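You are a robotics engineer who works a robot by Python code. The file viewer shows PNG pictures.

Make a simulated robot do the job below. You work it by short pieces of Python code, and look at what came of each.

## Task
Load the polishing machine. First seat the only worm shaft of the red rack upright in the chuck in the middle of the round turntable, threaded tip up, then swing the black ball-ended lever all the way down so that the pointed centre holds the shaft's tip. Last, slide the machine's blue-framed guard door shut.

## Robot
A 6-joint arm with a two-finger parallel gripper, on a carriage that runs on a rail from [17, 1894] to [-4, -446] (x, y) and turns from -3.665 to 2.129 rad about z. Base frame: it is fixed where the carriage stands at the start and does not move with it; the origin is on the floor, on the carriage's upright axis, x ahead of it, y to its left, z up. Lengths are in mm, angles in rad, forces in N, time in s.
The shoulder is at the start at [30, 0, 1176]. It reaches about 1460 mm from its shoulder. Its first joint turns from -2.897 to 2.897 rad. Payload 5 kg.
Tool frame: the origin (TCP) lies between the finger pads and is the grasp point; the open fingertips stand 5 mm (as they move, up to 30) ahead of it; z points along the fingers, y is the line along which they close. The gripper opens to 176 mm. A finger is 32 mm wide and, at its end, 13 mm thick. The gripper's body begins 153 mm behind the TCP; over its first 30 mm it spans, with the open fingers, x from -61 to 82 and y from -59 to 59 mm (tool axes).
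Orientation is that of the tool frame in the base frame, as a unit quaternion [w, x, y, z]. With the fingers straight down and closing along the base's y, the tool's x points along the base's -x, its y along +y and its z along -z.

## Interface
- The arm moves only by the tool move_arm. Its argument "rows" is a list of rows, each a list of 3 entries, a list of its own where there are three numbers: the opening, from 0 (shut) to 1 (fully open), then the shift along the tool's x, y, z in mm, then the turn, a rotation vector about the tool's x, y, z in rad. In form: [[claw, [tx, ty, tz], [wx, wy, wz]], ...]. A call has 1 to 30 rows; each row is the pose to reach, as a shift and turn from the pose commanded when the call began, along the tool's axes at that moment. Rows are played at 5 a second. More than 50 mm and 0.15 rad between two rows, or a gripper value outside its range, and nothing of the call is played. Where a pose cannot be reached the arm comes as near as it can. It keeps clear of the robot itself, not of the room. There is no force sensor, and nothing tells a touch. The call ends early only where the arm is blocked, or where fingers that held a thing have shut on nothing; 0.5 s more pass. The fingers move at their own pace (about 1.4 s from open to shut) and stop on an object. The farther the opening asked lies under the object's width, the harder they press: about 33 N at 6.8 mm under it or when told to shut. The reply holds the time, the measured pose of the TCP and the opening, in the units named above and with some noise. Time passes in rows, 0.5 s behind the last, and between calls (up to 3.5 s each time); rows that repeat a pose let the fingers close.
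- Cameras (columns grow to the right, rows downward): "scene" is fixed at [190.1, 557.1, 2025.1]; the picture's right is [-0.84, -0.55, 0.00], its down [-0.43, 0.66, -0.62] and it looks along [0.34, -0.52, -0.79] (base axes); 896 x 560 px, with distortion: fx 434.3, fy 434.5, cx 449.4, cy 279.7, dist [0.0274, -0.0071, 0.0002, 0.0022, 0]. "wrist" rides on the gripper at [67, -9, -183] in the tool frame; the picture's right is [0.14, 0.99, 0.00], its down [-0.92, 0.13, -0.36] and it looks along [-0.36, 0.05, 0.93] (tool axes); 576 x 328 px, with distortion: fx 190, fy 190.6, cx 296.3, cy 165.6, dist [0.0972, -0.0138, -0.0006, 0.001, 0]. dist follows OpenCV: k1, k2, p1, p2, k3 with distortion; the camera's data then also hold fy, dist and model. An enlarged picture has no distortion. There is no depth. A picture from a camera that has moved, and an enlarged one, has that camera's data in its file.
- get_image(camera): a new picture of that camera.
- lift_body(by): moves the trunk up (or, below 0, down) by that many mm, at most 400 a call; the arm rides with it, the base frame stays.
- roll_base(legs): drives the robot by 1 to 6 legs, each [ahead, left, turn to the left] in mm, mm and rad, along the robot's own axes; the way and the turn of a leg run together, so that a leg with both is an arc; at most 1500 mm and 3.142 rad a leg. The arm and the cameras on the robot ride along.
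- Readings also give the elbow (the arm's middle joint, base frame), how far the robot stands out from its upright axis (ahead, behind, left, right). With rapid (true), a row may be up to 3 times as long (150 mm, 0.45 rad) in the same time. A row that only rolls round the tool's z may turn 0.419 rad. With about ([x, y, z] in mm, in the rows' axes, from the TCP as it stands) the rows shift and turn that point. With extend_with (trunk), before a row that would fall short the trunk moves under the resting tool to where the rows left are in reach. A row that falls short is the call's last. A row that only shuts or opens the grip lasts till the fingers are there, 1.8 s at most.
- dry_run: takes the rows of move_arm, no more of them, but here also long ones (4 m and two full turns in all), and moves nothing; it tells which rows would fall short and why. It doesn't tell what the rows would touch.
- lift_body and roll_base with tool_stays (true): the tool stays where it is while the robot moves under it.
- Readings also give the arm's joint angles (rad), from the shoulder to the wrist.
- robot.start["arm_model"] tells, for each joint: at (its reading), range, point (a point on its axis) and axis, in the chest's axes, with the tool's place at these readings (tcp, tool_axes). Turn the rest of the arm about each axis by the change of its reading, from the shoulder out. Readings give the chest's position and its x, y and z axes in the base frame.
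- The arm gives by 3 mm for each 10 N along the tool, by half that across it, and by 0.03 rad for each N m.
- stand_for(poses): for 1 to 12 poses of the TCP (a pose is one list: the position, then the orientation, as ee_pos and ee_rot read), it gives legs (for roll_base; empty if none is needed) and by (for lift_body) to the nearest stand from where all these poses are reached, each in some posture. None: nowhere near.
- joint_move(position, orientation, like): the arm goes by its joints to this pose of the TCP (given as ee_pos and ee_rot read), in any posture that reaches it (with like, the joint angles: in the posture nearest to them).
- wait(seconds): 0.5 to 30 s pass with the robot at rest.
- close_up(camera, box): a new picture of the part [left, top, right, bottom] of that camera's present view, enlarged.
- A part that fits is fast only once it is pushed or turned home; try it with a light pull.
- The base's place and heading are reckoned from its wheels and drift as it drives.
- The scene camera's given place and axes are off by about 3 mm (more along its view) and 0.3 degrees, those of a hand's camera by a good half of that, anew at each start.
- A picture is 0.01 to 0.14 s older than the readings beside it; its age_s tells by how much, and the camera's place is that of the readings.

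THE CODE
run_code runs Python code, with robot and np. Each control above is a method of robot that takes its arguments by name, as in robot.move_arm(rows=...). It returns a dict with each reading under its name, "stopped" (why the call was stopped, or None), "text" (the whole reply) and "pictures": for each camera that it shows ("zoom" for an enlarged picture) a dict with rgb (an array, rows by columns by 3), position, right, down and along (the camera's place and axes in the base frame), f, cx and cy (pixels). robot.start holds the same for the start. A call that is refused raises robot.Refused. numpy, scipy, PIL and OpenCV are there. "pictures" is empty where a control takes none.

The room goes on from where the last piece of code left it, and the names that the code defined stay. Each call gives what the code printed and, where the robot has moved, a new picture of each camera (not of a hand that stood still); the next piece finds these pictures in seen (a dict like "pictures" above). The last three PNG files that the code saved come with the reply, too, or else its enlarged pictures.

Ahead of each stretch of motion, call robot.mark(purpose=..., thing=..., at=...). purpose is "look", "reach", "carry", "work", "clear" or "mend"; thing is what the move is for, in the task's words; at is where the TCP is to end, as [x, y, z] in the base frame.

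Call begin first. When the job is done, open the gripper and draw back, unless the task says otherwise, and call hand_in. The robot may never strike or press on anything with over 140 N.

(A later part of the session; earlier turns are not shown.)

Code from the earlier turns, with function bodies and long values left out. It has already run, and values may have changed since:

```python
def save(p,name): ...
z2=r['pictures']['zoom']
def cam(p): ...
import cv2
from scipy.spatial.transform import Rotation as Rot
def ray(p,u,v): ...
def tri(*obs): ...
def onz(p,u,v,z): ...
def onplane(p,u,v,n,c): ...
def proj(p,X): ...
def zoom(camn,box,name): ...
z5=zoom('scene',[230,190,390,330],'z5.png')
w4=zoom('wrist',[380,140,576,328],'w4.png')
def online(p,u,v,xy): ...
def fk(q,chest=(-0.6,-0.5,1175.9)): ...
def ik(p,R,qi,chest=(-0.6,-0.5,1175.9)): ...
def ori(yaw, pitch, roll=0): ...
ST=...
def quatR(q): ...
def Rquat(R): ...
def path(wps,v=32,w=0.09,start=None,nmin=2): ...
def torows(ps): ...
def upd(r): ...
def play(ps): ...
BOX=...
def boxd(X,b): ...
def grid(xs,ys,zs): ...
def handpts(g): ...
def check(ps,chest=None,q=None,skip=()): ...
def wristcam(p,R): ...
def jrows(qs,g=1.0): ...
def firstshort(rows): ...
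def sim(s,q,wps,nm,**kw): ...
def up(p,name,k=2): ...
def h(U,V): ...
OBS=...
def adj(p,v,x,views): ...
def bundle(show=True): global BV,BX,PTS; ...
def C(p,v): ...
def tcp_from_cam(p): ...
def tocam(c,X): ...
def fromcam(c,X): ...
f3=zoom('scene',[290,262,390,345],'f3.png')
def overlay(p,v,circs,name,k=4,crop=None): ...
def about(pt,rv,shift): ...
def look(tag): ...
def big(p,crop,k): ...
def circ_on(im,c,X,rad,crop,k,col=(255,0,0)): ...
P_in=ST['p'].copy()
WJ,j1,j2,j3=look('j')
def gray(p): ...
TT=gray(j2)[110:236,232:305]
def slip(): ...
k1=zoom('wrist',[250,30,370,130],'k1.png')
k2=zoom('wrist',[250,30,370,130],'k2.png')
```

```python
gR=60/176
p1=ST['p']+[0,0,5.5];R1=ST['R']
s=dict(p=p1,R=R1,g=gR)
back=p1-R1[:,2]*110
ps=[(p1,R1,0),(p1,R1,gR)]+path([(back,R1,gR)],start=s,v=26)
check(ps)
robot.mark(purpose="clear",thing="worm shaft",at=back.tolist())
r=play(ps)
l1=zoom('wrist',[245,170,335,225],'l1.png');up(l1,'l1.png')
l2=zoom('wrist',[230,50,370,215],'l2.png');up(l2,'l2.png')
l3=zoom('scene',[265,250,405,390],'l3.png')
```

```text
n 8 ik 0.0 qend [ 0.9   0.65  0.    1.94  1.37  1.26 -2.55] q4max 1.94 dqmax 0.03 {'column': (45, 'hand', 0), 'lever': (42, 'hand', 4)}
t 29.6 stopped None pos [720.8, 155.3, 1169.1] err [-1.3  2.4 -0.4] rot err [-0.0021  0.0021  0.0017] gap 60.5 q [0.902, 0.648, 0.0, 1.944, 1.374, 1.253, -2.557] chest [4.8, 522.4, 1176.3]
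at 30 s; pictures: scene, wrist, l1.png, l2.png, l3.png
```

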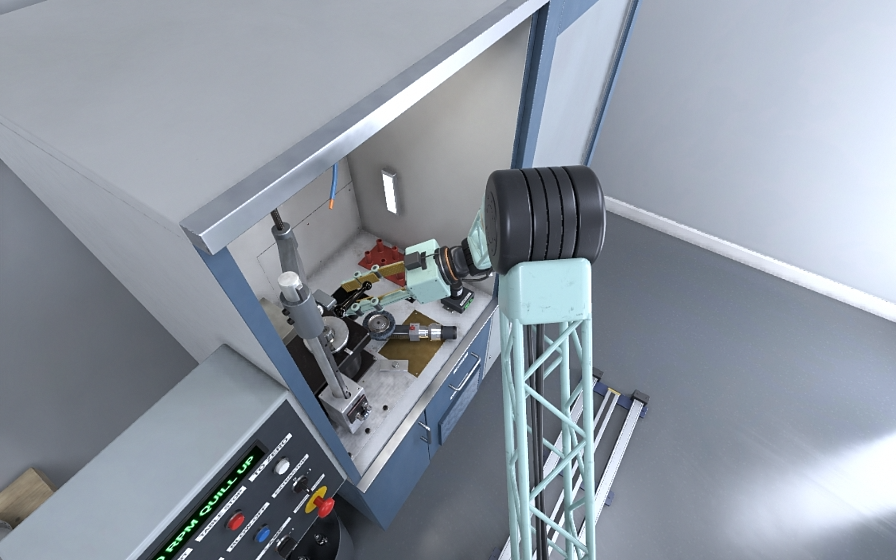

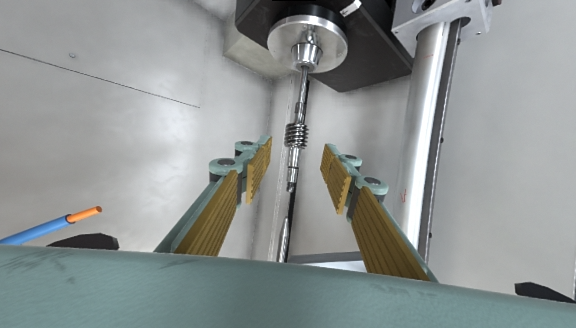

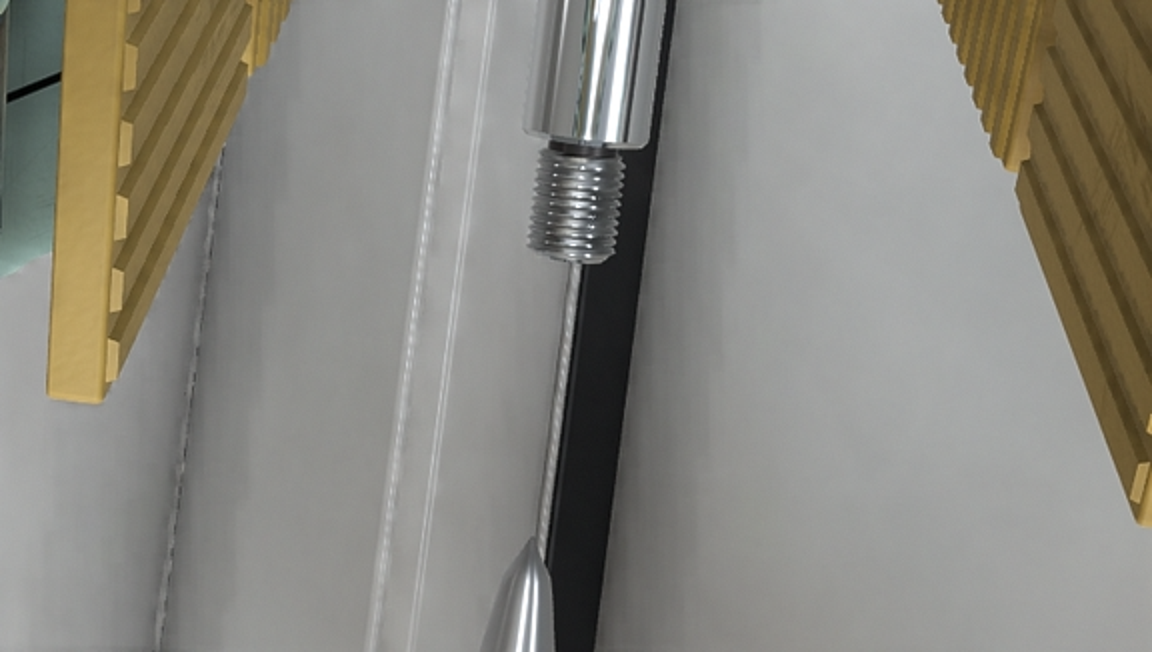

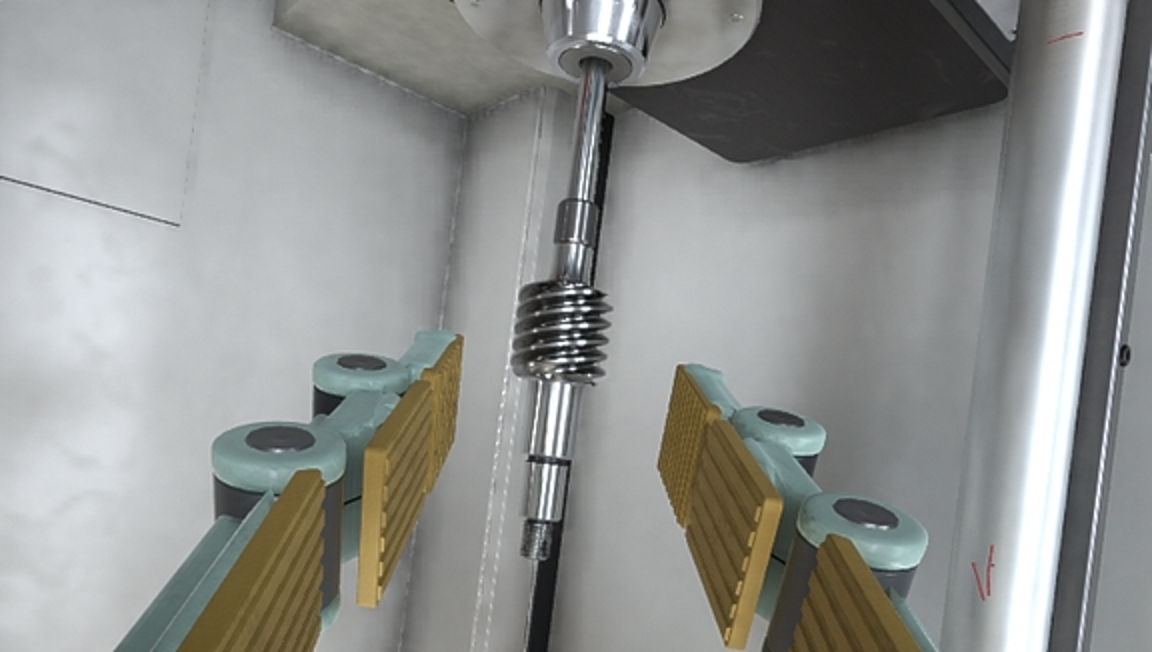

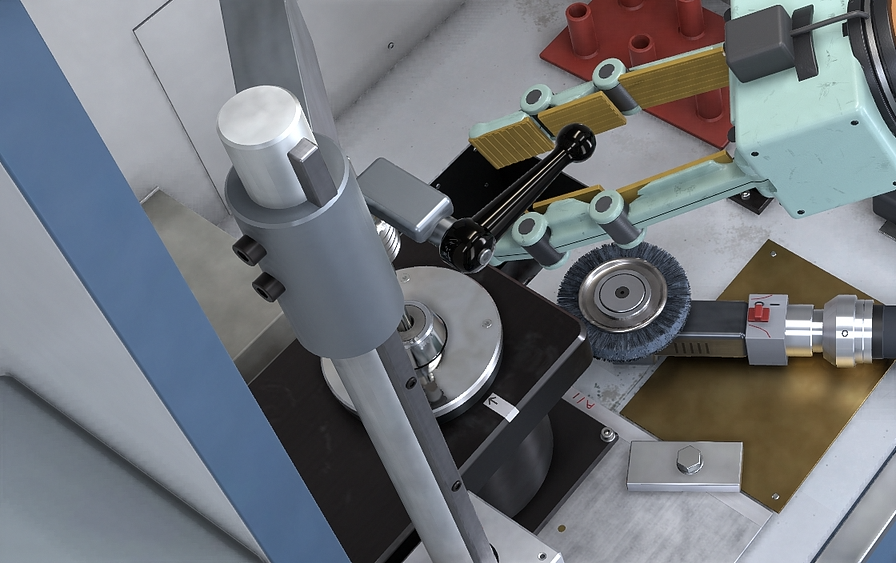

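```python
WL=seen['wrist']
print('tip',online(C(l1,'L'),*h(571,260),PTS['chuck'][:2]),online(C(l1,'L'),*h(533,536),PTS['chuck'][:2]),online(C(l2,'L'),*h(595,64),PTS['chuck'][:2]))
B=PTS['ball'].copy();HUB=np.r_[B[0],PTS['hubs'][1:]]
print(B,HUB,'ball d',135/2/f3['f']*tocam(C(f3,'S'),B)[2])
BOX['lever']=([612,175,1299],[642,282,1331]);BOX['gear']=([642,252,1300],[700,285,1332])
BOX['column']=([643,293,820],[692,340,1440]);BOX['sleeve']=([633,282,1280],[703,352,1405]);BOX['key']=([633,305,900],[650,325,1430])
print('col top',tri((C(z5,'S'),358,355),(C(w4,'0'),455,184)))
gL=50/176;RL=ori(0,25,90)
GL=B-RL@[0,1.0,10]+[1.3,-0.5,0]
PL=GL+[0,-32,0]-RL[:,2]*12
ps=path([((655,110,1205),ori(26,23,25),gR),((618,112,1285),ori(8,25,70),gL),(PL,RL,gL)],v=28,w=0.11)
qq=check(ps);print(robot.dry_run(rows=torows(ps))['text'])
def swing(a,G=None,R=None):
    Rx=Rot.from_euler('x',a,degrees=True).as_matrix();return HUB+Rx@((GL if G is None else G)-HUB),Rx@(RL if R is None else R)
sw=[(*swing(a),0.12) for a in range(0,121,10)]
for k in (7,10,11,12,13): check(sw[:k],q=qq,skip=('lever',))
print(robot.dry_run(rows=torows(ps[::2]+[ps[-1]]+sw))['text'],len(ps[::2])+1)
```

```text
tip [ 800.8  217.8 1216.1] [ 801.   217.6 1252.3] [ 801.7  216.7 1023.4]
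[ 626.8842166   186.23078502 1310.52916307] [ 626.8842166   266.10039652 1315.80096909] ball d 20.461485515146787
col top (array([ 669.2,  314.6, 1440.7]), [0.0, 0.0])
n 20 ik 0.0 qend [ 0.94  0.15  0.    2.36  1.81  0.85 -0.88] q4max 2.36 dqmax 0.1 {'lever': (6, 'hand', 19)}
every row is in reach
n 7 ik 0.0 qend [ 0.98  0.43  0.    2.39  1.7   1.3  -0.16] q4max 2.39 dqmax 0.17 {'column': (29, 'hand', 6), 'gear': (43, 'hand', 4), 'sleeve': (42, 'hand', 6), 'key': (40, 'hand', 6)}
n 10 ik 0.0 qend [0.95 0.57 0.   2.46 1.75 1.55 0.11] q4max 2.46 dqmax 0.17 {'column': (3, 'hand', 9), 'gear': (43, 'hand', 4), 'sleeve': (29, 'hand', 9), 'key': (3, 'hand', 9)}
n 11 ik 0.0 qend [0.93 0.61 0.   2.49 1.78 1.64 0.19] q4max 2.49 dqmax 0.17 {'column': (2, 'hand', 10), 'gear': (43, 'hand', 4), 'sleeve': (21, 'hand', 10), 'key': (0, 'hand', 10)}
n 12 ik 0.0 qend [0.9  0.65 0.   2.53 1.82 1.73 0.28] q4max 2.53 dqmax 0.17 {'column': (0, 'hand', 11), 'gear': (43, 'hand', 4), 'sleeve': (12, 'hand', 11), 'key': (0, 'hand', 10)}
n 13 ik 0.4 qend [0.87 0.69 0.   2.57 1.86 1.82 0.37] q4max 2.57 dqmax 0.17 {'column': (0, 'hand', 11), 'gear': (41, 'hand', 12), 'sleeve': (2, 'hand', 12), 'key': (0, 'hand', 10)}
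would fall short: row 21, 22, 23, 24 (row 21: joint 6 at its end (1 is at the shoulder); short by 7.0 mm and 2.775 rad; the last pose is in reach with the trunk moved by -50.0 mm; with extend_with the robot looks for a place from which the rows are in reach) 11
at 30 s; pictures: scene, wrist
```

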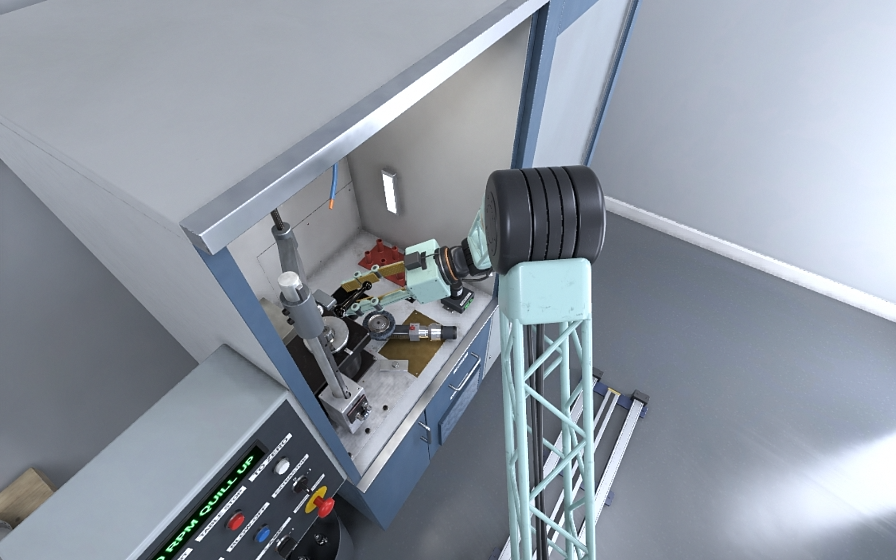

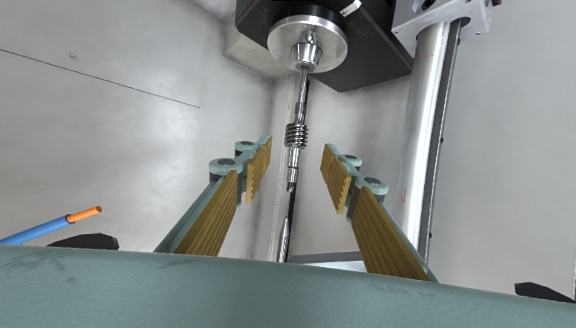

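```python
PL=GL+[0,-38,0]-RL[:,2]*12
ps=path([((655,110,1205),ori(26,23,25),gR),((618,112,1285),ori(8,25,70),gL),(PL,RL,gL)],v=28,w=0.11)
check(ps)
robot.mark(purpose="reach",thing="black ball-ended lever",at=GL.tolist())
r=play(ps)
m1=zoom('wrist',[220,20,400,200],'m1.png');up(m1,'m1.png')
m3=zoom('scene',[290,240,420,345],'m3.png');up(m3,'m3.png')
```

```text
n 20 ik 0.0 qend [ 0.94  0.16  0.    2.35  1.81  0.86 -0.88] q4max 2.35 dqmax 0.1 {'lever': (12, 'hand', 19)}
t 34.1 stopped None pos [606.7, 148.3, 1317.5] err [-1.1  0.6 -1.4] rot err [ 0.002   0.0012 -0.0004] gap 50.0 q [0.944, 0.155, 0.0, 2.351, 1.805, 0.855, -0.874] chest [4.7, 522.4, 1176.3]
at 34 s; pictures: scene, wrist, m1.png, m3.png
```

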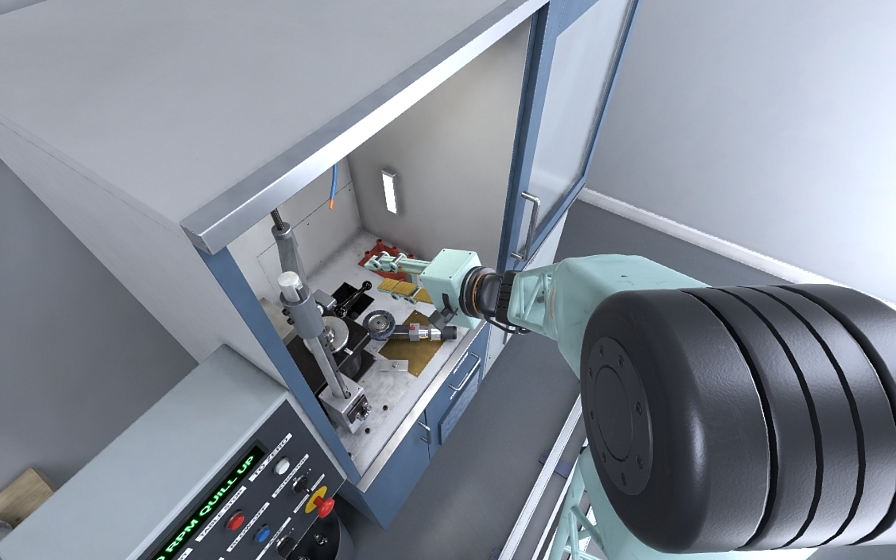

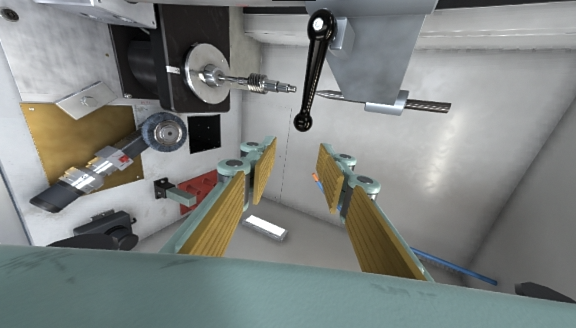

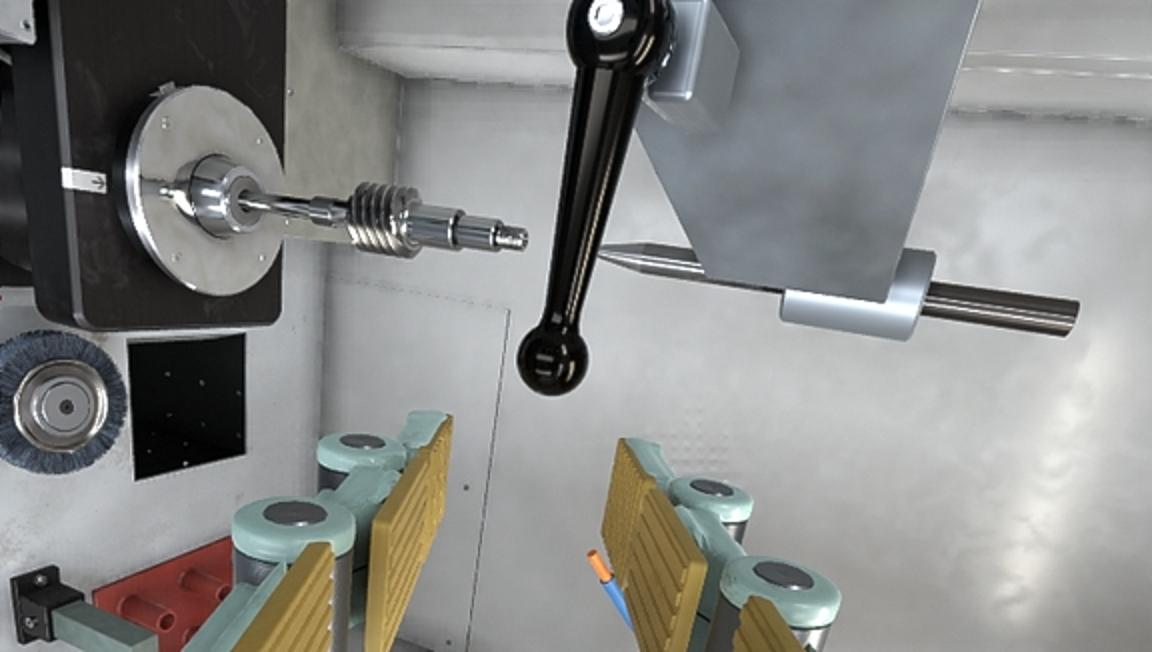

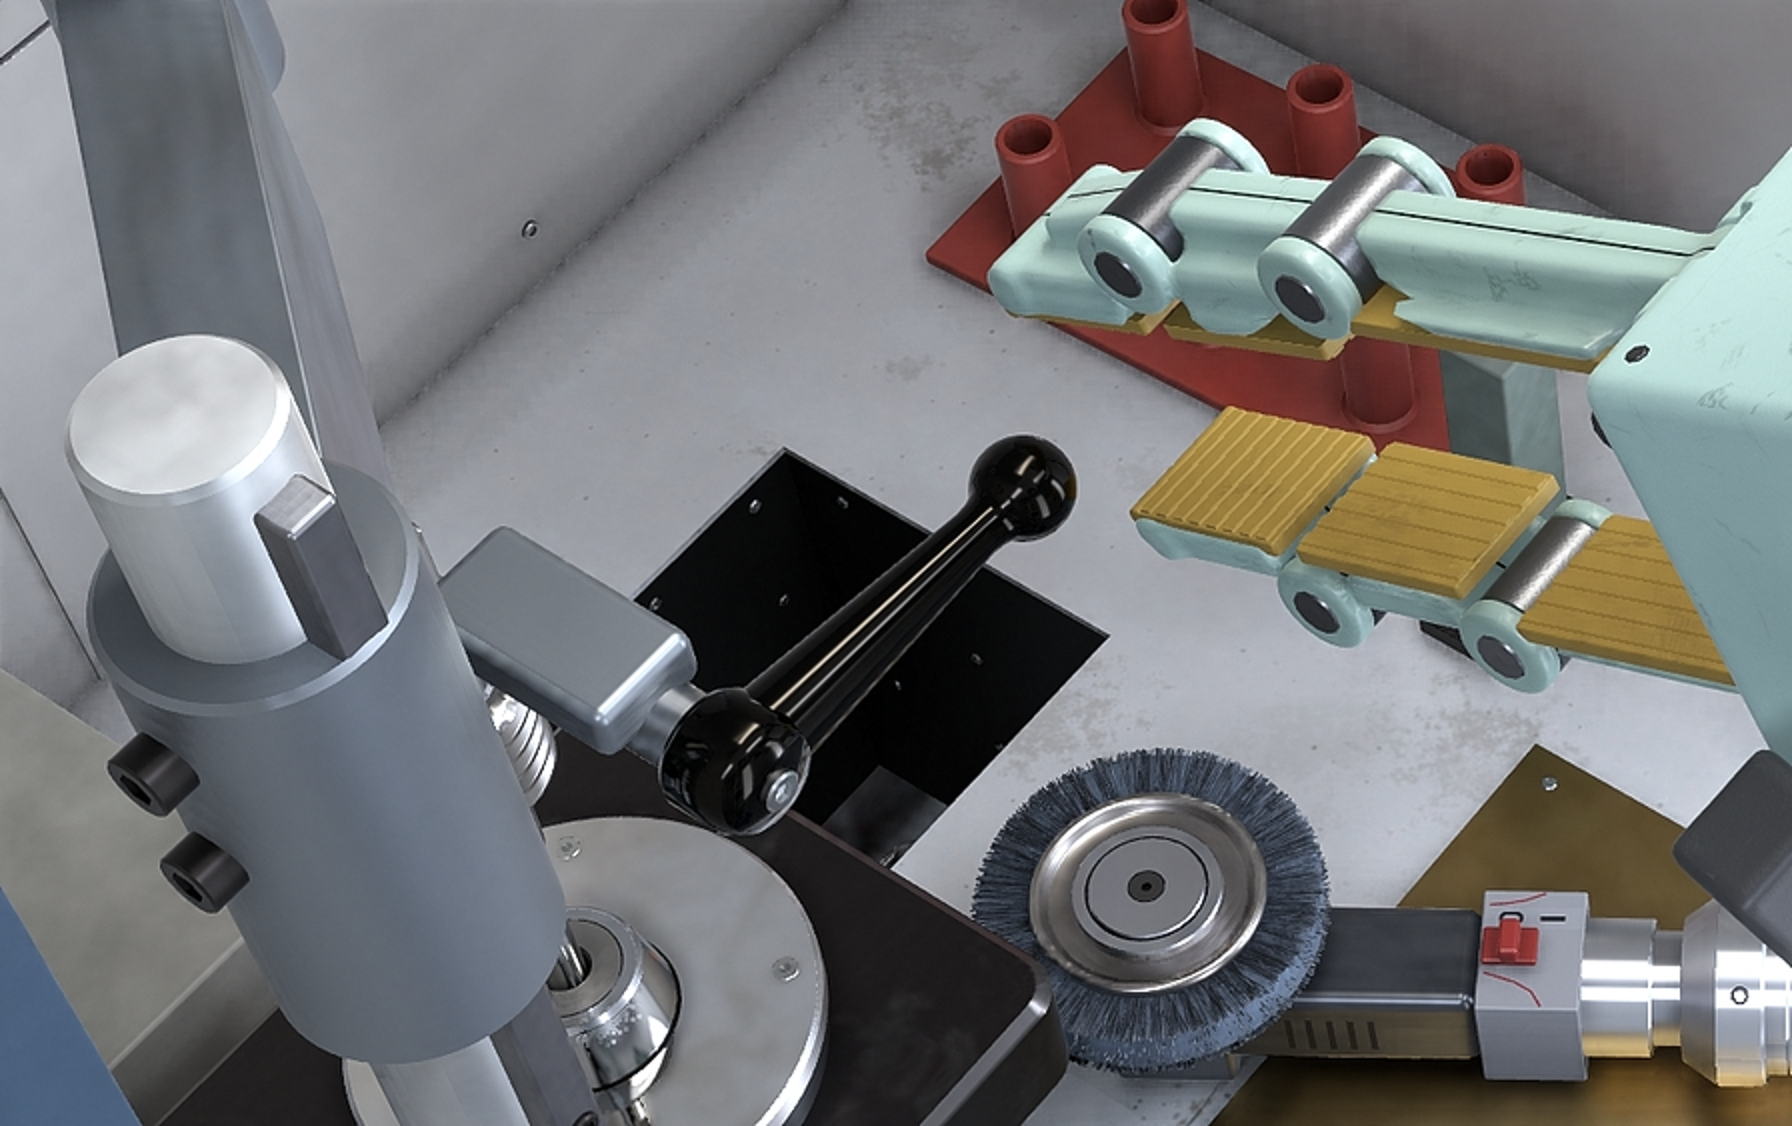

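```python
WM=seen['wrist']
OBS['ball'].append(('M',m1,*h(553,360)));OBS['hubs'].append(('M',m1,*h(604,14)));OBS['ctip'].append(('M',m1,*h(597,252)));OBS['chuck'].append(('M',m1,*h(246,201)))
OBS['ts1'].append(('M',m1,*h(176,257)));OBS['ts4'].append(('M',m1,*h(165,124)));OBS['ts3'].append(('M',m1,*h(261,141)));OBS['ts2'].append(('M',m1,*h(266,258)))
OBS['sc3'].append(('M',m1,*h(466,488)))
bundle(False)
for k in('ball','hubs','chuck','ctip'):print(k,PTS[k].round(1))
print('shaft tip',tri((C(m1,'M'),*h(524,240)),(C(l1,'L'),*h(571,260))))
t,R=tcp_from_cam(WM);errM=t-ST['p'];print(errM)
print('pad corners in tool',[ (RL.T@(tri((C(m1,'M'),*h(*a)),(C(m3,'S'),*h(*b)))[0]-ST['p'])).round(1) for a,b in [((453,417),(1133,513)),((620,438),(1008,313))]])
m4=zoom('wrist',[265,70,345,115],'m4.png');up(m4,'m4.png')
```

```text
rms 0.53 max 3.4 scene [ 1.5828 -0.5914  4.8908  0.0001  0.005  -0.0007] wrist [ 0.0542  0.835  -0.6801  0.0002  0.0006 -0.0002] odo [ 1.8385  0.1831 -0.0002]
ball [ 627.   186.5 1309.9]
hubs [ 615.7  266.4 1315. ]
chuck [ 801.9  217.3 1021.6]
ctip [ 802.9  218.6 1251.7]
shaft tip (array([ 799.8,  217.6, 1214.8]), [0.4, 0.4])
[-1.93668048  1.58687854 -1.92446377]
pad corners in tool [array([ 17.7, -26.9,  27.2]), array([17.1, 24.3, 29.9])]
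at 34 s; pictures: m4.png
```

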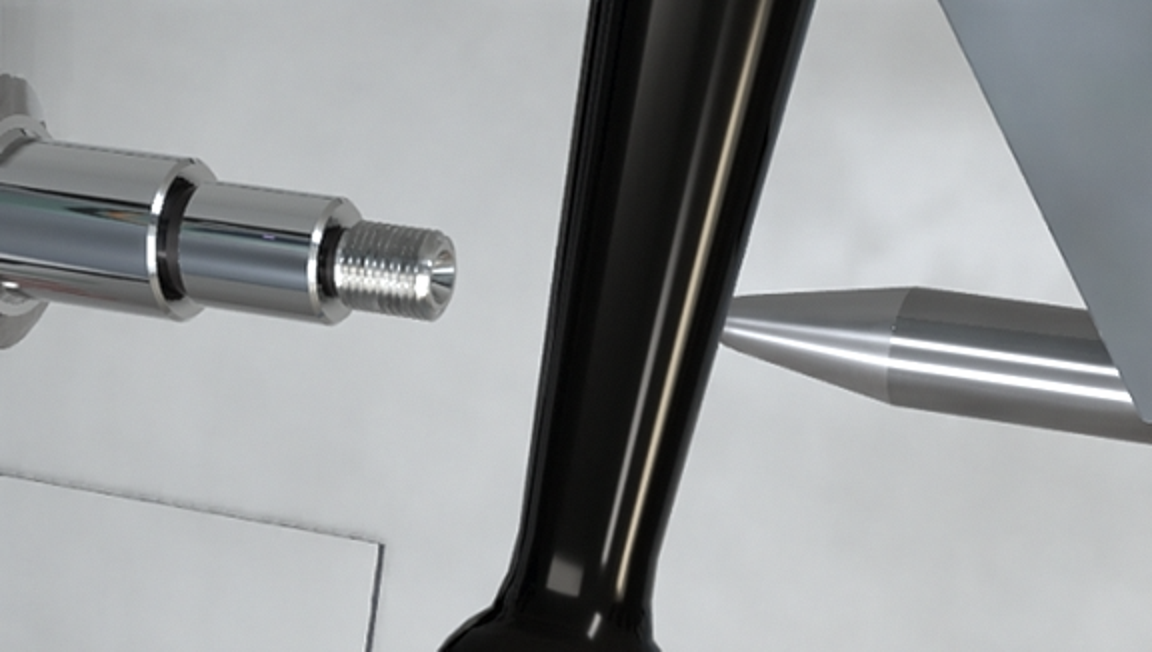

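```python
OBS['ctip'].pop();bundle(False)
B=PTS['ball'].copy();HUB0=np.r_[B[0],PTS['hubs'][1:]];print(B,HUB0)
eb=np.array([-1.3,1.2,-1.0]);HUB=HUB0-eb
GL=B-eb-RL@[0,0.2,15]
robot.mark(purpose="reach",thing="black ball-ended lever",at=GL.tolist())
r=play(path([(GL,RL,40/176)],v=16)+[(GL,RL,0.0)])
n0=zoom('wrist',[220,40,400,200],'n0.png');up(n0,'n0.png')
if 15<r['finger_gap']<24 and not r['stopped']:
    robot.mark(purpose="work",thing="black ball-ended lever",at=swing(75)[0].tolist())
    r=play([(*swing(a),0.0) for a in (2,6,11,17,23,29,33,35)])
    n1=zoom('wrist',[220,40,400,200],'n1.png');up(n1,'n1.png')
    n3=zoom('scene',[290,240,420,345],'n3.png')
```

```text
rms 0.49 max 3.3 scene [ 1.5979 -0.8185  5.4585 -0.0001  0.0049 -0.001 ] wrist [ 0.2238  0.9402 -0.6174  0.0003  0.0006 -0.0003] odo [ 1.873   0.1569 -0.    ]
[ 626.90027514  186.46602651 1310.04190428] [ 626.90027514  266.31493402 1315.13970768]
t 35.9 stopped None pos [612.9, 186.7, 1316.1] err [-1.6  1.4 -1.1] rot err [-0.0027  0.002   0.0016] gap 19.8 q [0.88, 0.126, 0.0, 2.398, 1.88, 0.824, -0.915] chest [4.7, 522.5, 1176.3]
t 38.0 stopped None pos [612.1, 201.2, 1269.6] err [-2.4  2.1 -1.6] rot err [ 0.0096  0.0005 -0.0053] gap 19.8 q [0.967, 0.297, 0.0, 2.372, 1.71, 1.103, -0.401] chest [4.9, 522.7, 1176.3]
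at 38 s; pictures: scene, wrist, n0.png, n1.png, n3.png
```

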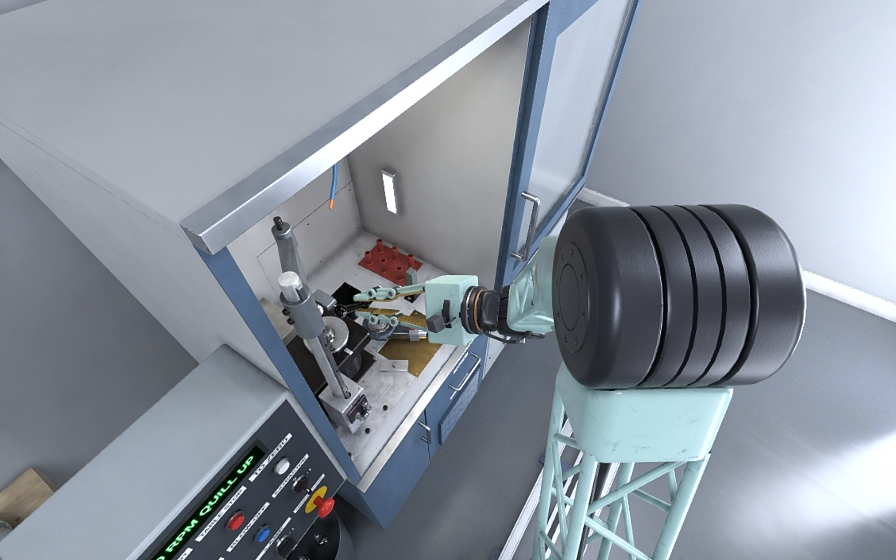

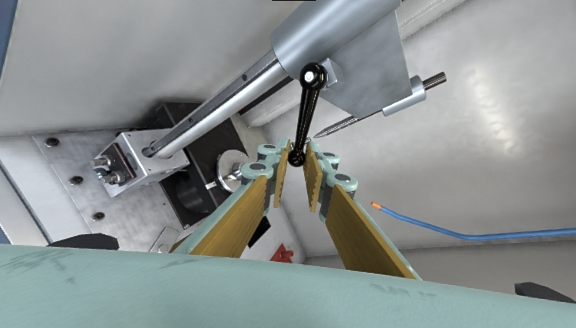

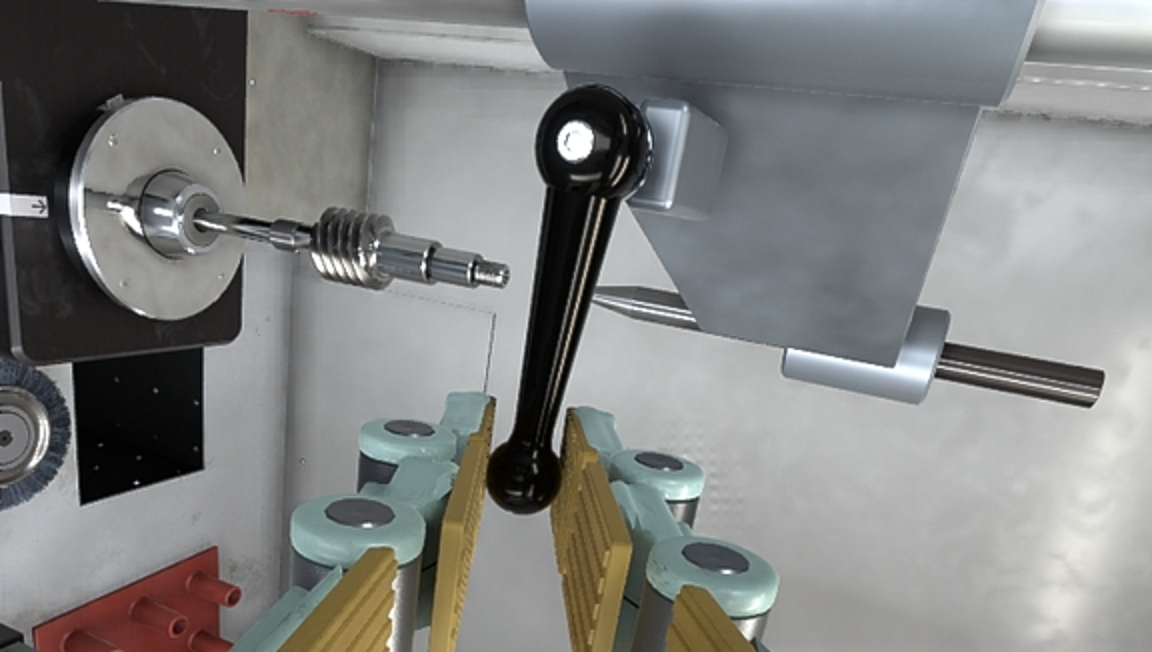

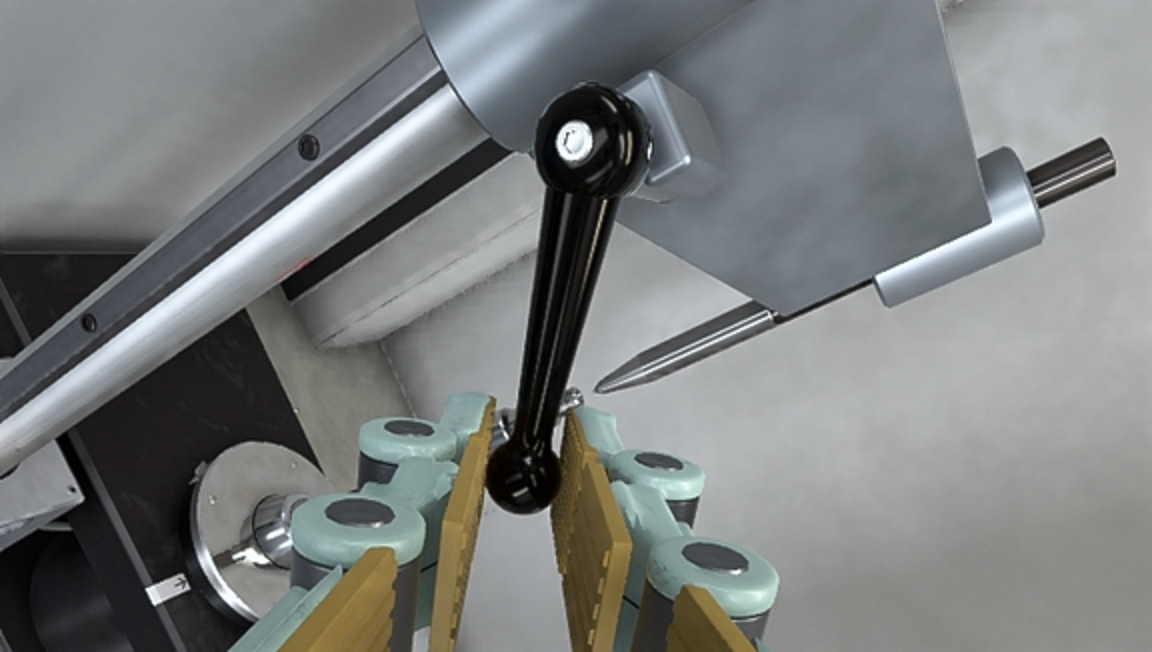

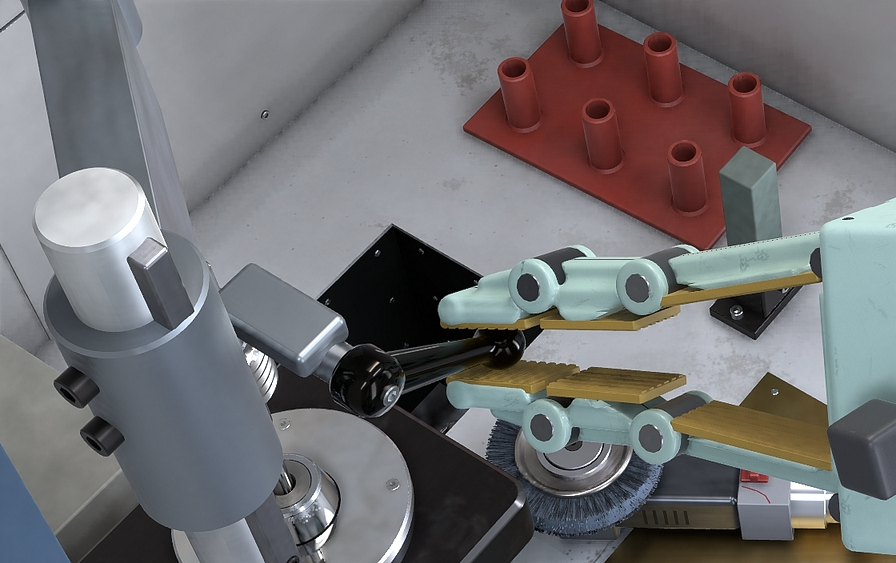

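```python
AXY=(802.3,218)
print('ctip',online(C(n1,'N'),*h(594,391),AXY),'shaft',online(C(n1,'N'),*h(578,398),AXY))
print('rod top',online(C(n0,'N'),*h(1099,389),AXY),online(C(n1,'N'),*h(1110,156),AXY))
n4=zoom('wrist',[285,120,345,154],'n4.png');up(n4,'n4.png')
n5=zoom('scene',[140,430,300,560],'n5.png')
```

```text
ctip [ 802.3  216.7 1222.6] shaft [ 802.3  216.8 1213.6]
rod top [ 802.2  217.4 1462.9] [ 802.3  216.6 1431.9]
at 38 s; pictures: n4.png, n5.png
```

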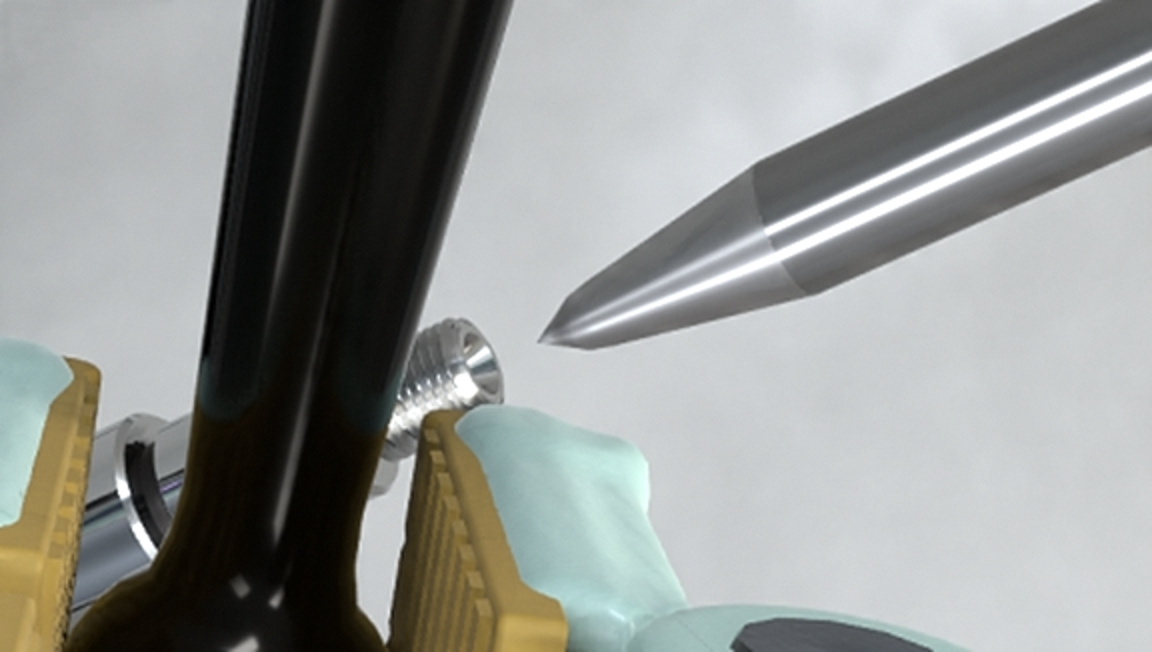

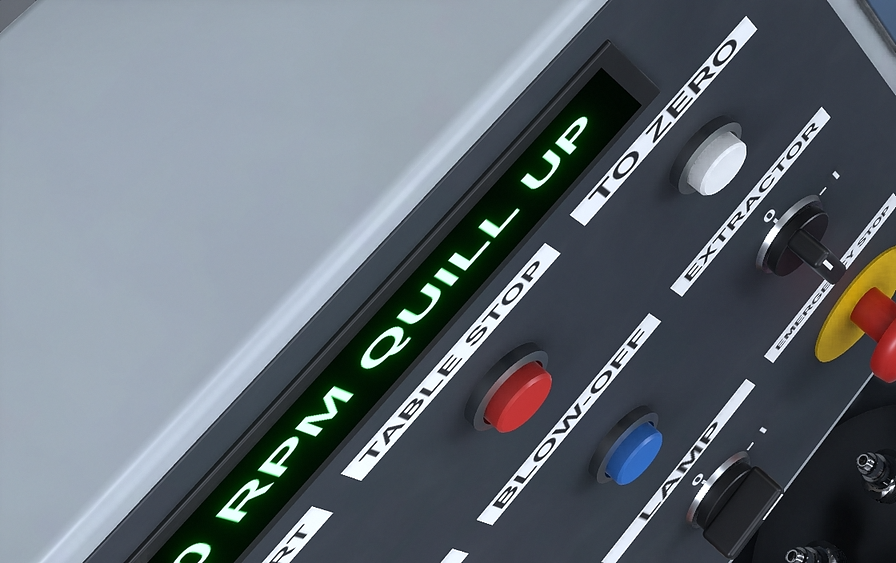

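```python
def ang(p): v=np.array(p)-HUB0;return np.degrees(np.arctan2(-v[2],-v[1]))
A0=ang(GL+eb)
def lev(r):
    z=robot.close_up(camera='wrist',box=[220,40,440,200])['pictures']['zoom'];t=tcp_from_cam(z)[0]
    return (ang(r['ee_pos'])+ang(t))/2-A0,z
print('now',lev(r)[0])
a=49
r=play([(*swing(x),0.0) for x in (38,42,46,49)]);am,z=lev(r);print(a,am)
while a-am<1.2 and a<62 and not r['stopped']:
    a+=3;r=play([(*swing(a),0.0)]);am,z=lev(r);print(a,am)
o1=z;up(o1,'o1.png')
o4=zoom('wrist',[280,125,360,170],'o4.png');up(o4,'o4.png')
o5=zoom('scene',[140,430,300,560],'o5.png')
```

```text
now 35.693490288878515
t 39.2 stopped None pos [614.2, 214.4, 1255.9] err [-0.3  2.5 -0.7] rot err [ 0.0121  0.0036 -0.0051] gap 19.8 q [0.981, 0.37, 0.0, 2.381, 1.695, 1.218, -0.251] chest [4.8, 522.6, 1176.4]
49 49.575391524925244
t 39.9 stopped None pos [614.2, 217.7, 1253.2] err [-0.3  2.6 -0.7] rot err [ 0.0103  0.0052 -0.0018] gap 19.8 q [0.983, 0.384, 0.0, 2.384, 1.691, 1.239, -0.22] chest [4.9, 522.5, 1176.3]
52 53.076323987943915
t 40.5 stopped None pos [613.6, 220.2, 1249.7] err [-0.9  1.8 -1.6] rot err [ 0.0061  0.0019 -0.0026] gap 19.8 q [0.984, 0.4, 0.0, 2.388, 1.693, 1.265, -0.197] chest [4.9, 522.6, 1176.3]
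55 55.495846864133625
t 41.1 stopped None pos [614.1, 224.3, 1247.9] err [-0.4  2.4 -1.1] rot err [ 0.008   0.0026 -0.0002] gap 19.8 q [0.984, 0.415, 0.0, 2.393, 1.695, 1.288, -0.168] chest [4.7, 522.6, 1176.3]
58 58.94521978338644
t 41.6 stopped None pos [613.6, 228.9, 1246.0] err [-0.9  3.4 -0.8] rot err [ 0.009   0.0039 -0.0005] gap 19.8 q [0.984, 0.429, 0.0, 2.398, 1.696, 1.314, -0.138] chest [4.9, 522.3, 1176.3]
61 62.031704607983876
t 42.1 stopped None pos [614.0, 232.6, 1244.5] err [-0.5  3.4 -0.3] rot err [0.008  0.002  0.0001] gap 19.8 q [0.984, 0.447, 0.0, 2.403, 1.698, 1.34, -0.113] chest [4.8, 522.4, 1176.3]
64 65.60088258486194
at 42 s; pictures: scene, wrist, o1.png, o4.png, o5.png
```

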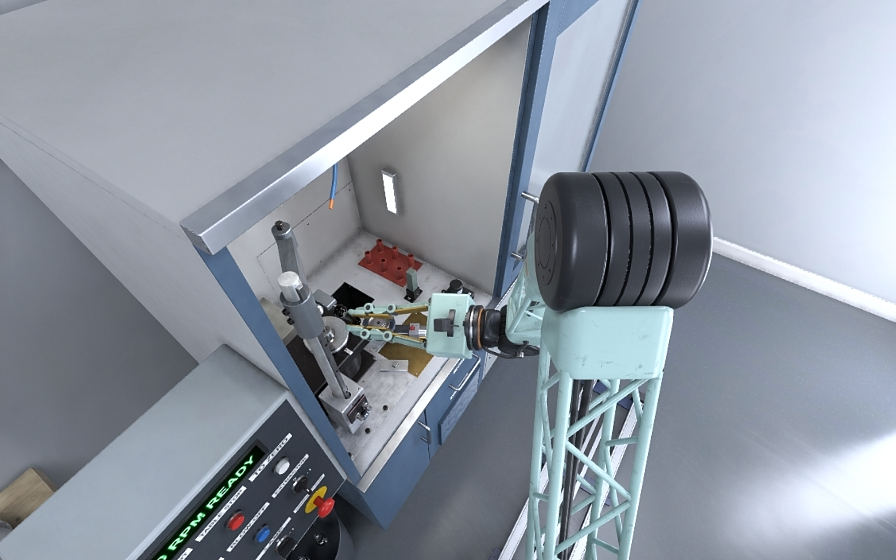

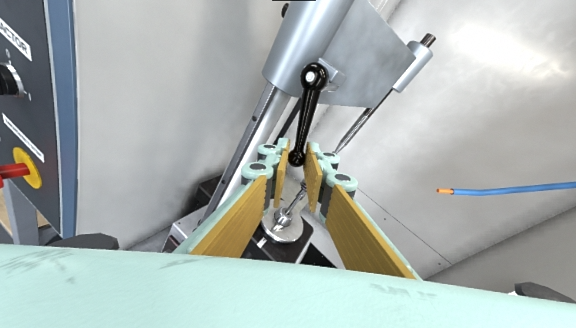

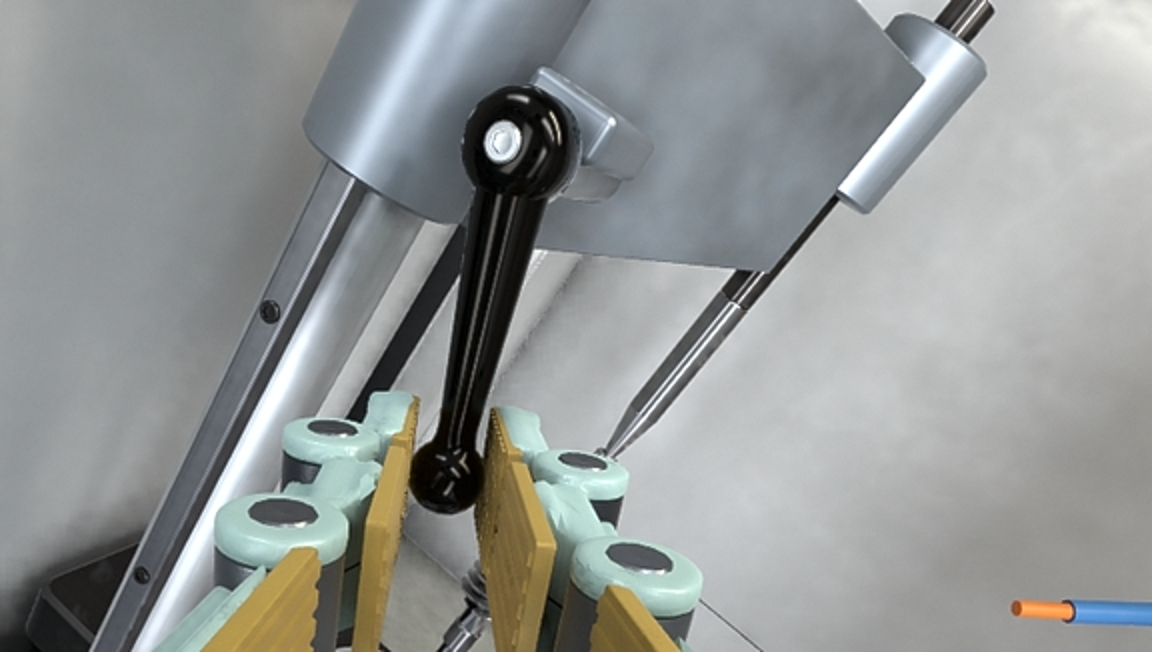

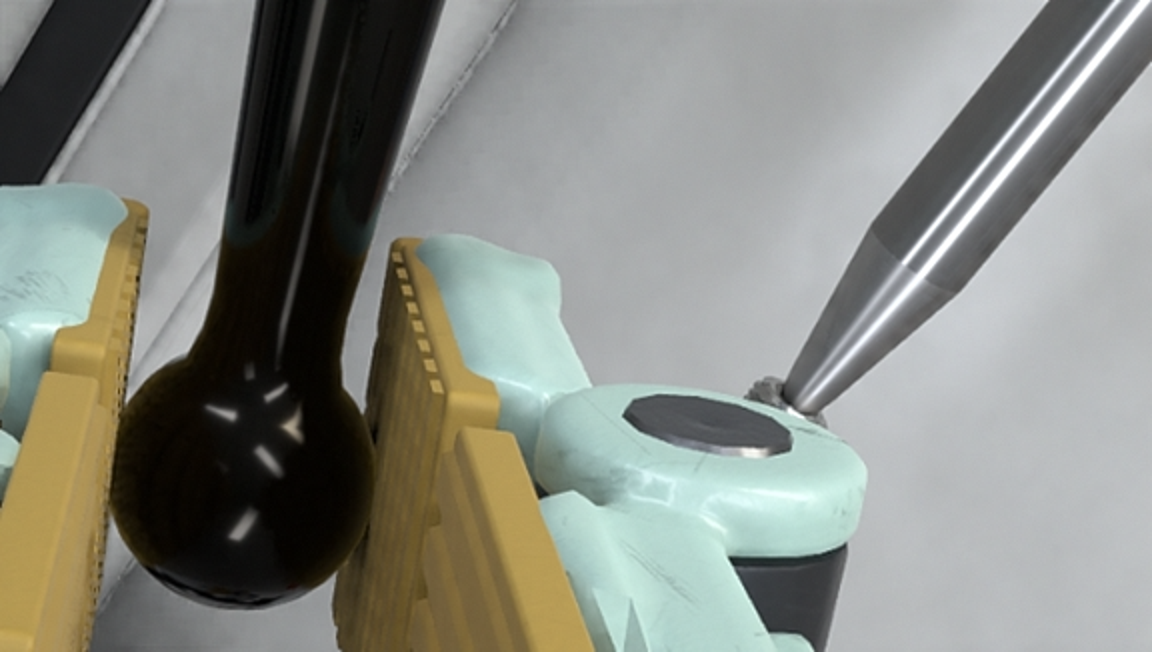

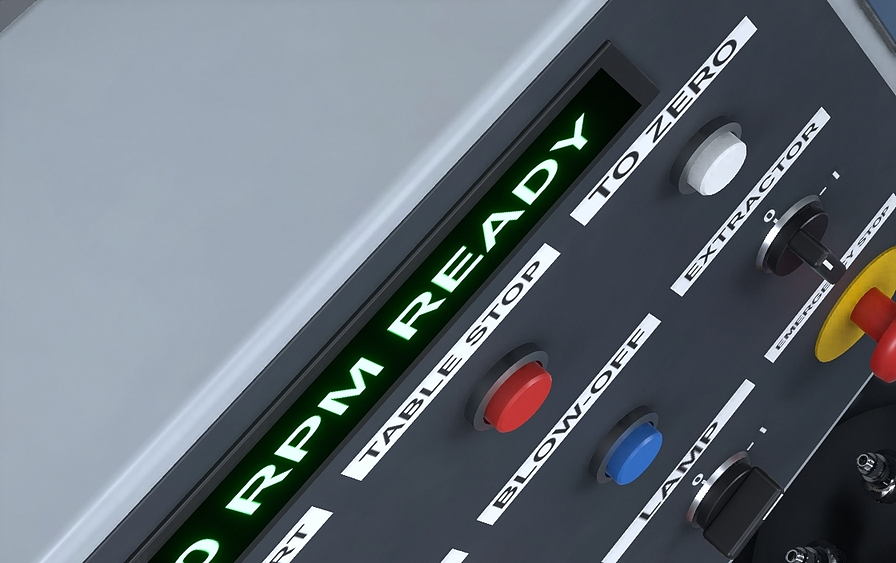

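```python
k_=tri((C(o1,'O'),*h(270,311)),(C(n1,'N'),*h(309,147)),(C(z2,'S'),411,382));print('key screw',k_)
print('col radius',(402-318)/2/z5['f']*tocam(C(z5,'S'),[669,315,1440])[2])
fp=np.vstack([grid([-16,0,16],[10,17,24],[0,10,20,30]),grid([-21,21],[20,32],[-15,0,10])])
for a_ in (64,70,76,82,86,90,95,100):
    p,R=swing(a_);X=fp@R.T+p+[-0.5,3,0]
    print(a_,'col',(np.linalg.norm(X[:,:2]-[669,315],axis=1).min()-21).round(1),'key',boxd(X,([k_[0][0],k_[0][1]-7,900],[660,k_[0][1]+7,1400])).min().round(1))
print(robot.dry_run(rows=torows([(*swing(x),0.0) for x in (70,80,90,100)]))['text'])
```

```text
key screw (array([ 643.6,  313.5, 1236.3]), [0.6, 0.6, 0.1])
col radius 17.761679330771848
64 col 55.3 key 64.1
70 col 49.4 key 57.8
76 col 43.3 key 51.4
82 col 37.2 key 44.7
86 col 33.2 key 40.3
90 col 29.2 key 35.8
95 col 22.0 key 27.5
100 col 15.4 key 19.2
every row is in reach
at 42 s; pictures: scene, wrist
```

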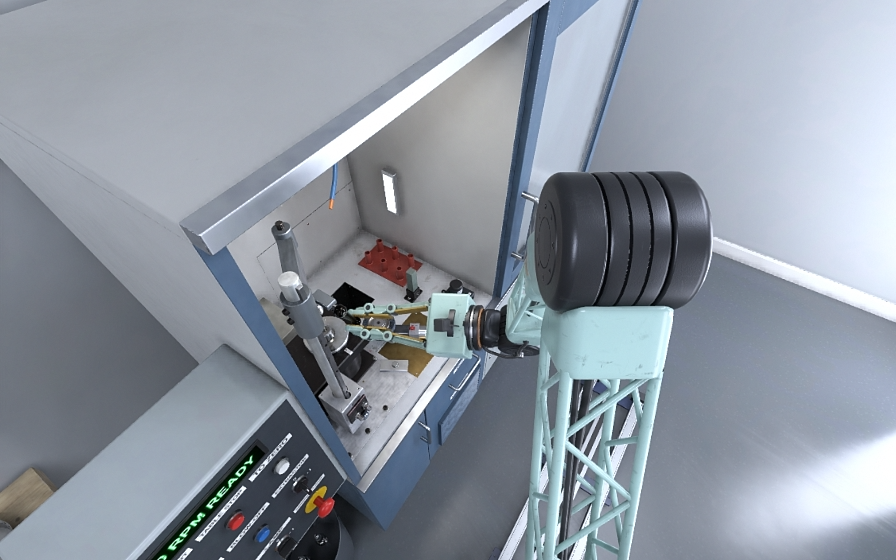

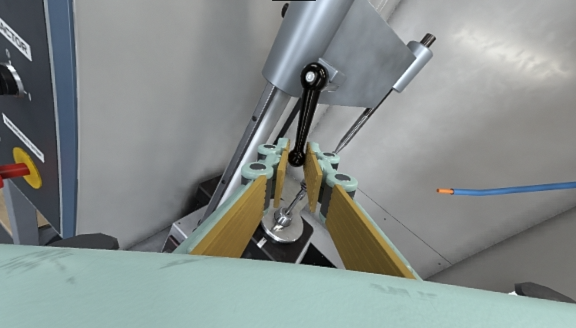

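```python
while a-am<0.6 and a<98 and not r['stopped']:
    a+=4;r=play([(*swing(a),0.0)]);am,z=lev(r);print(a,am)
p1_=z;up(p1_,'p1.png')
p3=zoom('scene',[290,270,400,360],'p3.png')
```

```text
t 42.7 stopped None pos [612.7, 237.0, 1241.2] err [-1.8  2.8 -1.3] rot err [ 0.0055 -0.0024 -0.0004] gap 19.8 q [0.983, 0.468, 0.0, 2.409, 1.703, 1.375, -0.08] chest [4.6, 522.7, 1176.3]
68 69.3715328839048
t 43.2 stopped None pos [613.6, 242.3, 1239.3] err [-0.9  2.9 -1.2] rot err [ 0.0012  0.0015 -0.0025] gap 19.8 q [0.981, 0.483, 0.0, 2.417, 1.709, 1.401, -0.044] chest [4.6, 522.7, 1176.3]
72 73.29695234238118
t 43.6 stopped None pos [614.7, 248.0, 1238.5] err [ 0.2  3.2 -0.4] rot err [ 0.002  -0.0015 -0.0008] gap 19.8 q [0.977, 0.504, 0.0, 2.426, 1.714, 1.438, -0.012] chest [4.6, 522.6, 1176.3]
76 77.36476471364688
t 44.1 stopped None pos [613.9, 252.5, 1237.4] err [-0.6  2.3 -0.3] rot err [-0.005  -0.0081 -0.0021] gap 19.8 q [0.974, 0.525, 0.0, 2.436, 1.724, 1.473, 0.01] chest [4.5, 522.2, 1176.3]
80 80.67211096171586
t 44.9 stopped None pos [613.8, 252.7, 1237.5] err [-0.7 -3.   0.7] rot err [-0.007  -0.0065 -0.0109] gap 19.8 q [0.974, 0.541, 0.0, 2.443, 1.735, 1.503, 0.047] chest [6.2, 520.1, 1175.2]
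84 80.36343603089473
at 45 s; pictures: scene, wrist, p1.png, p3.png
```

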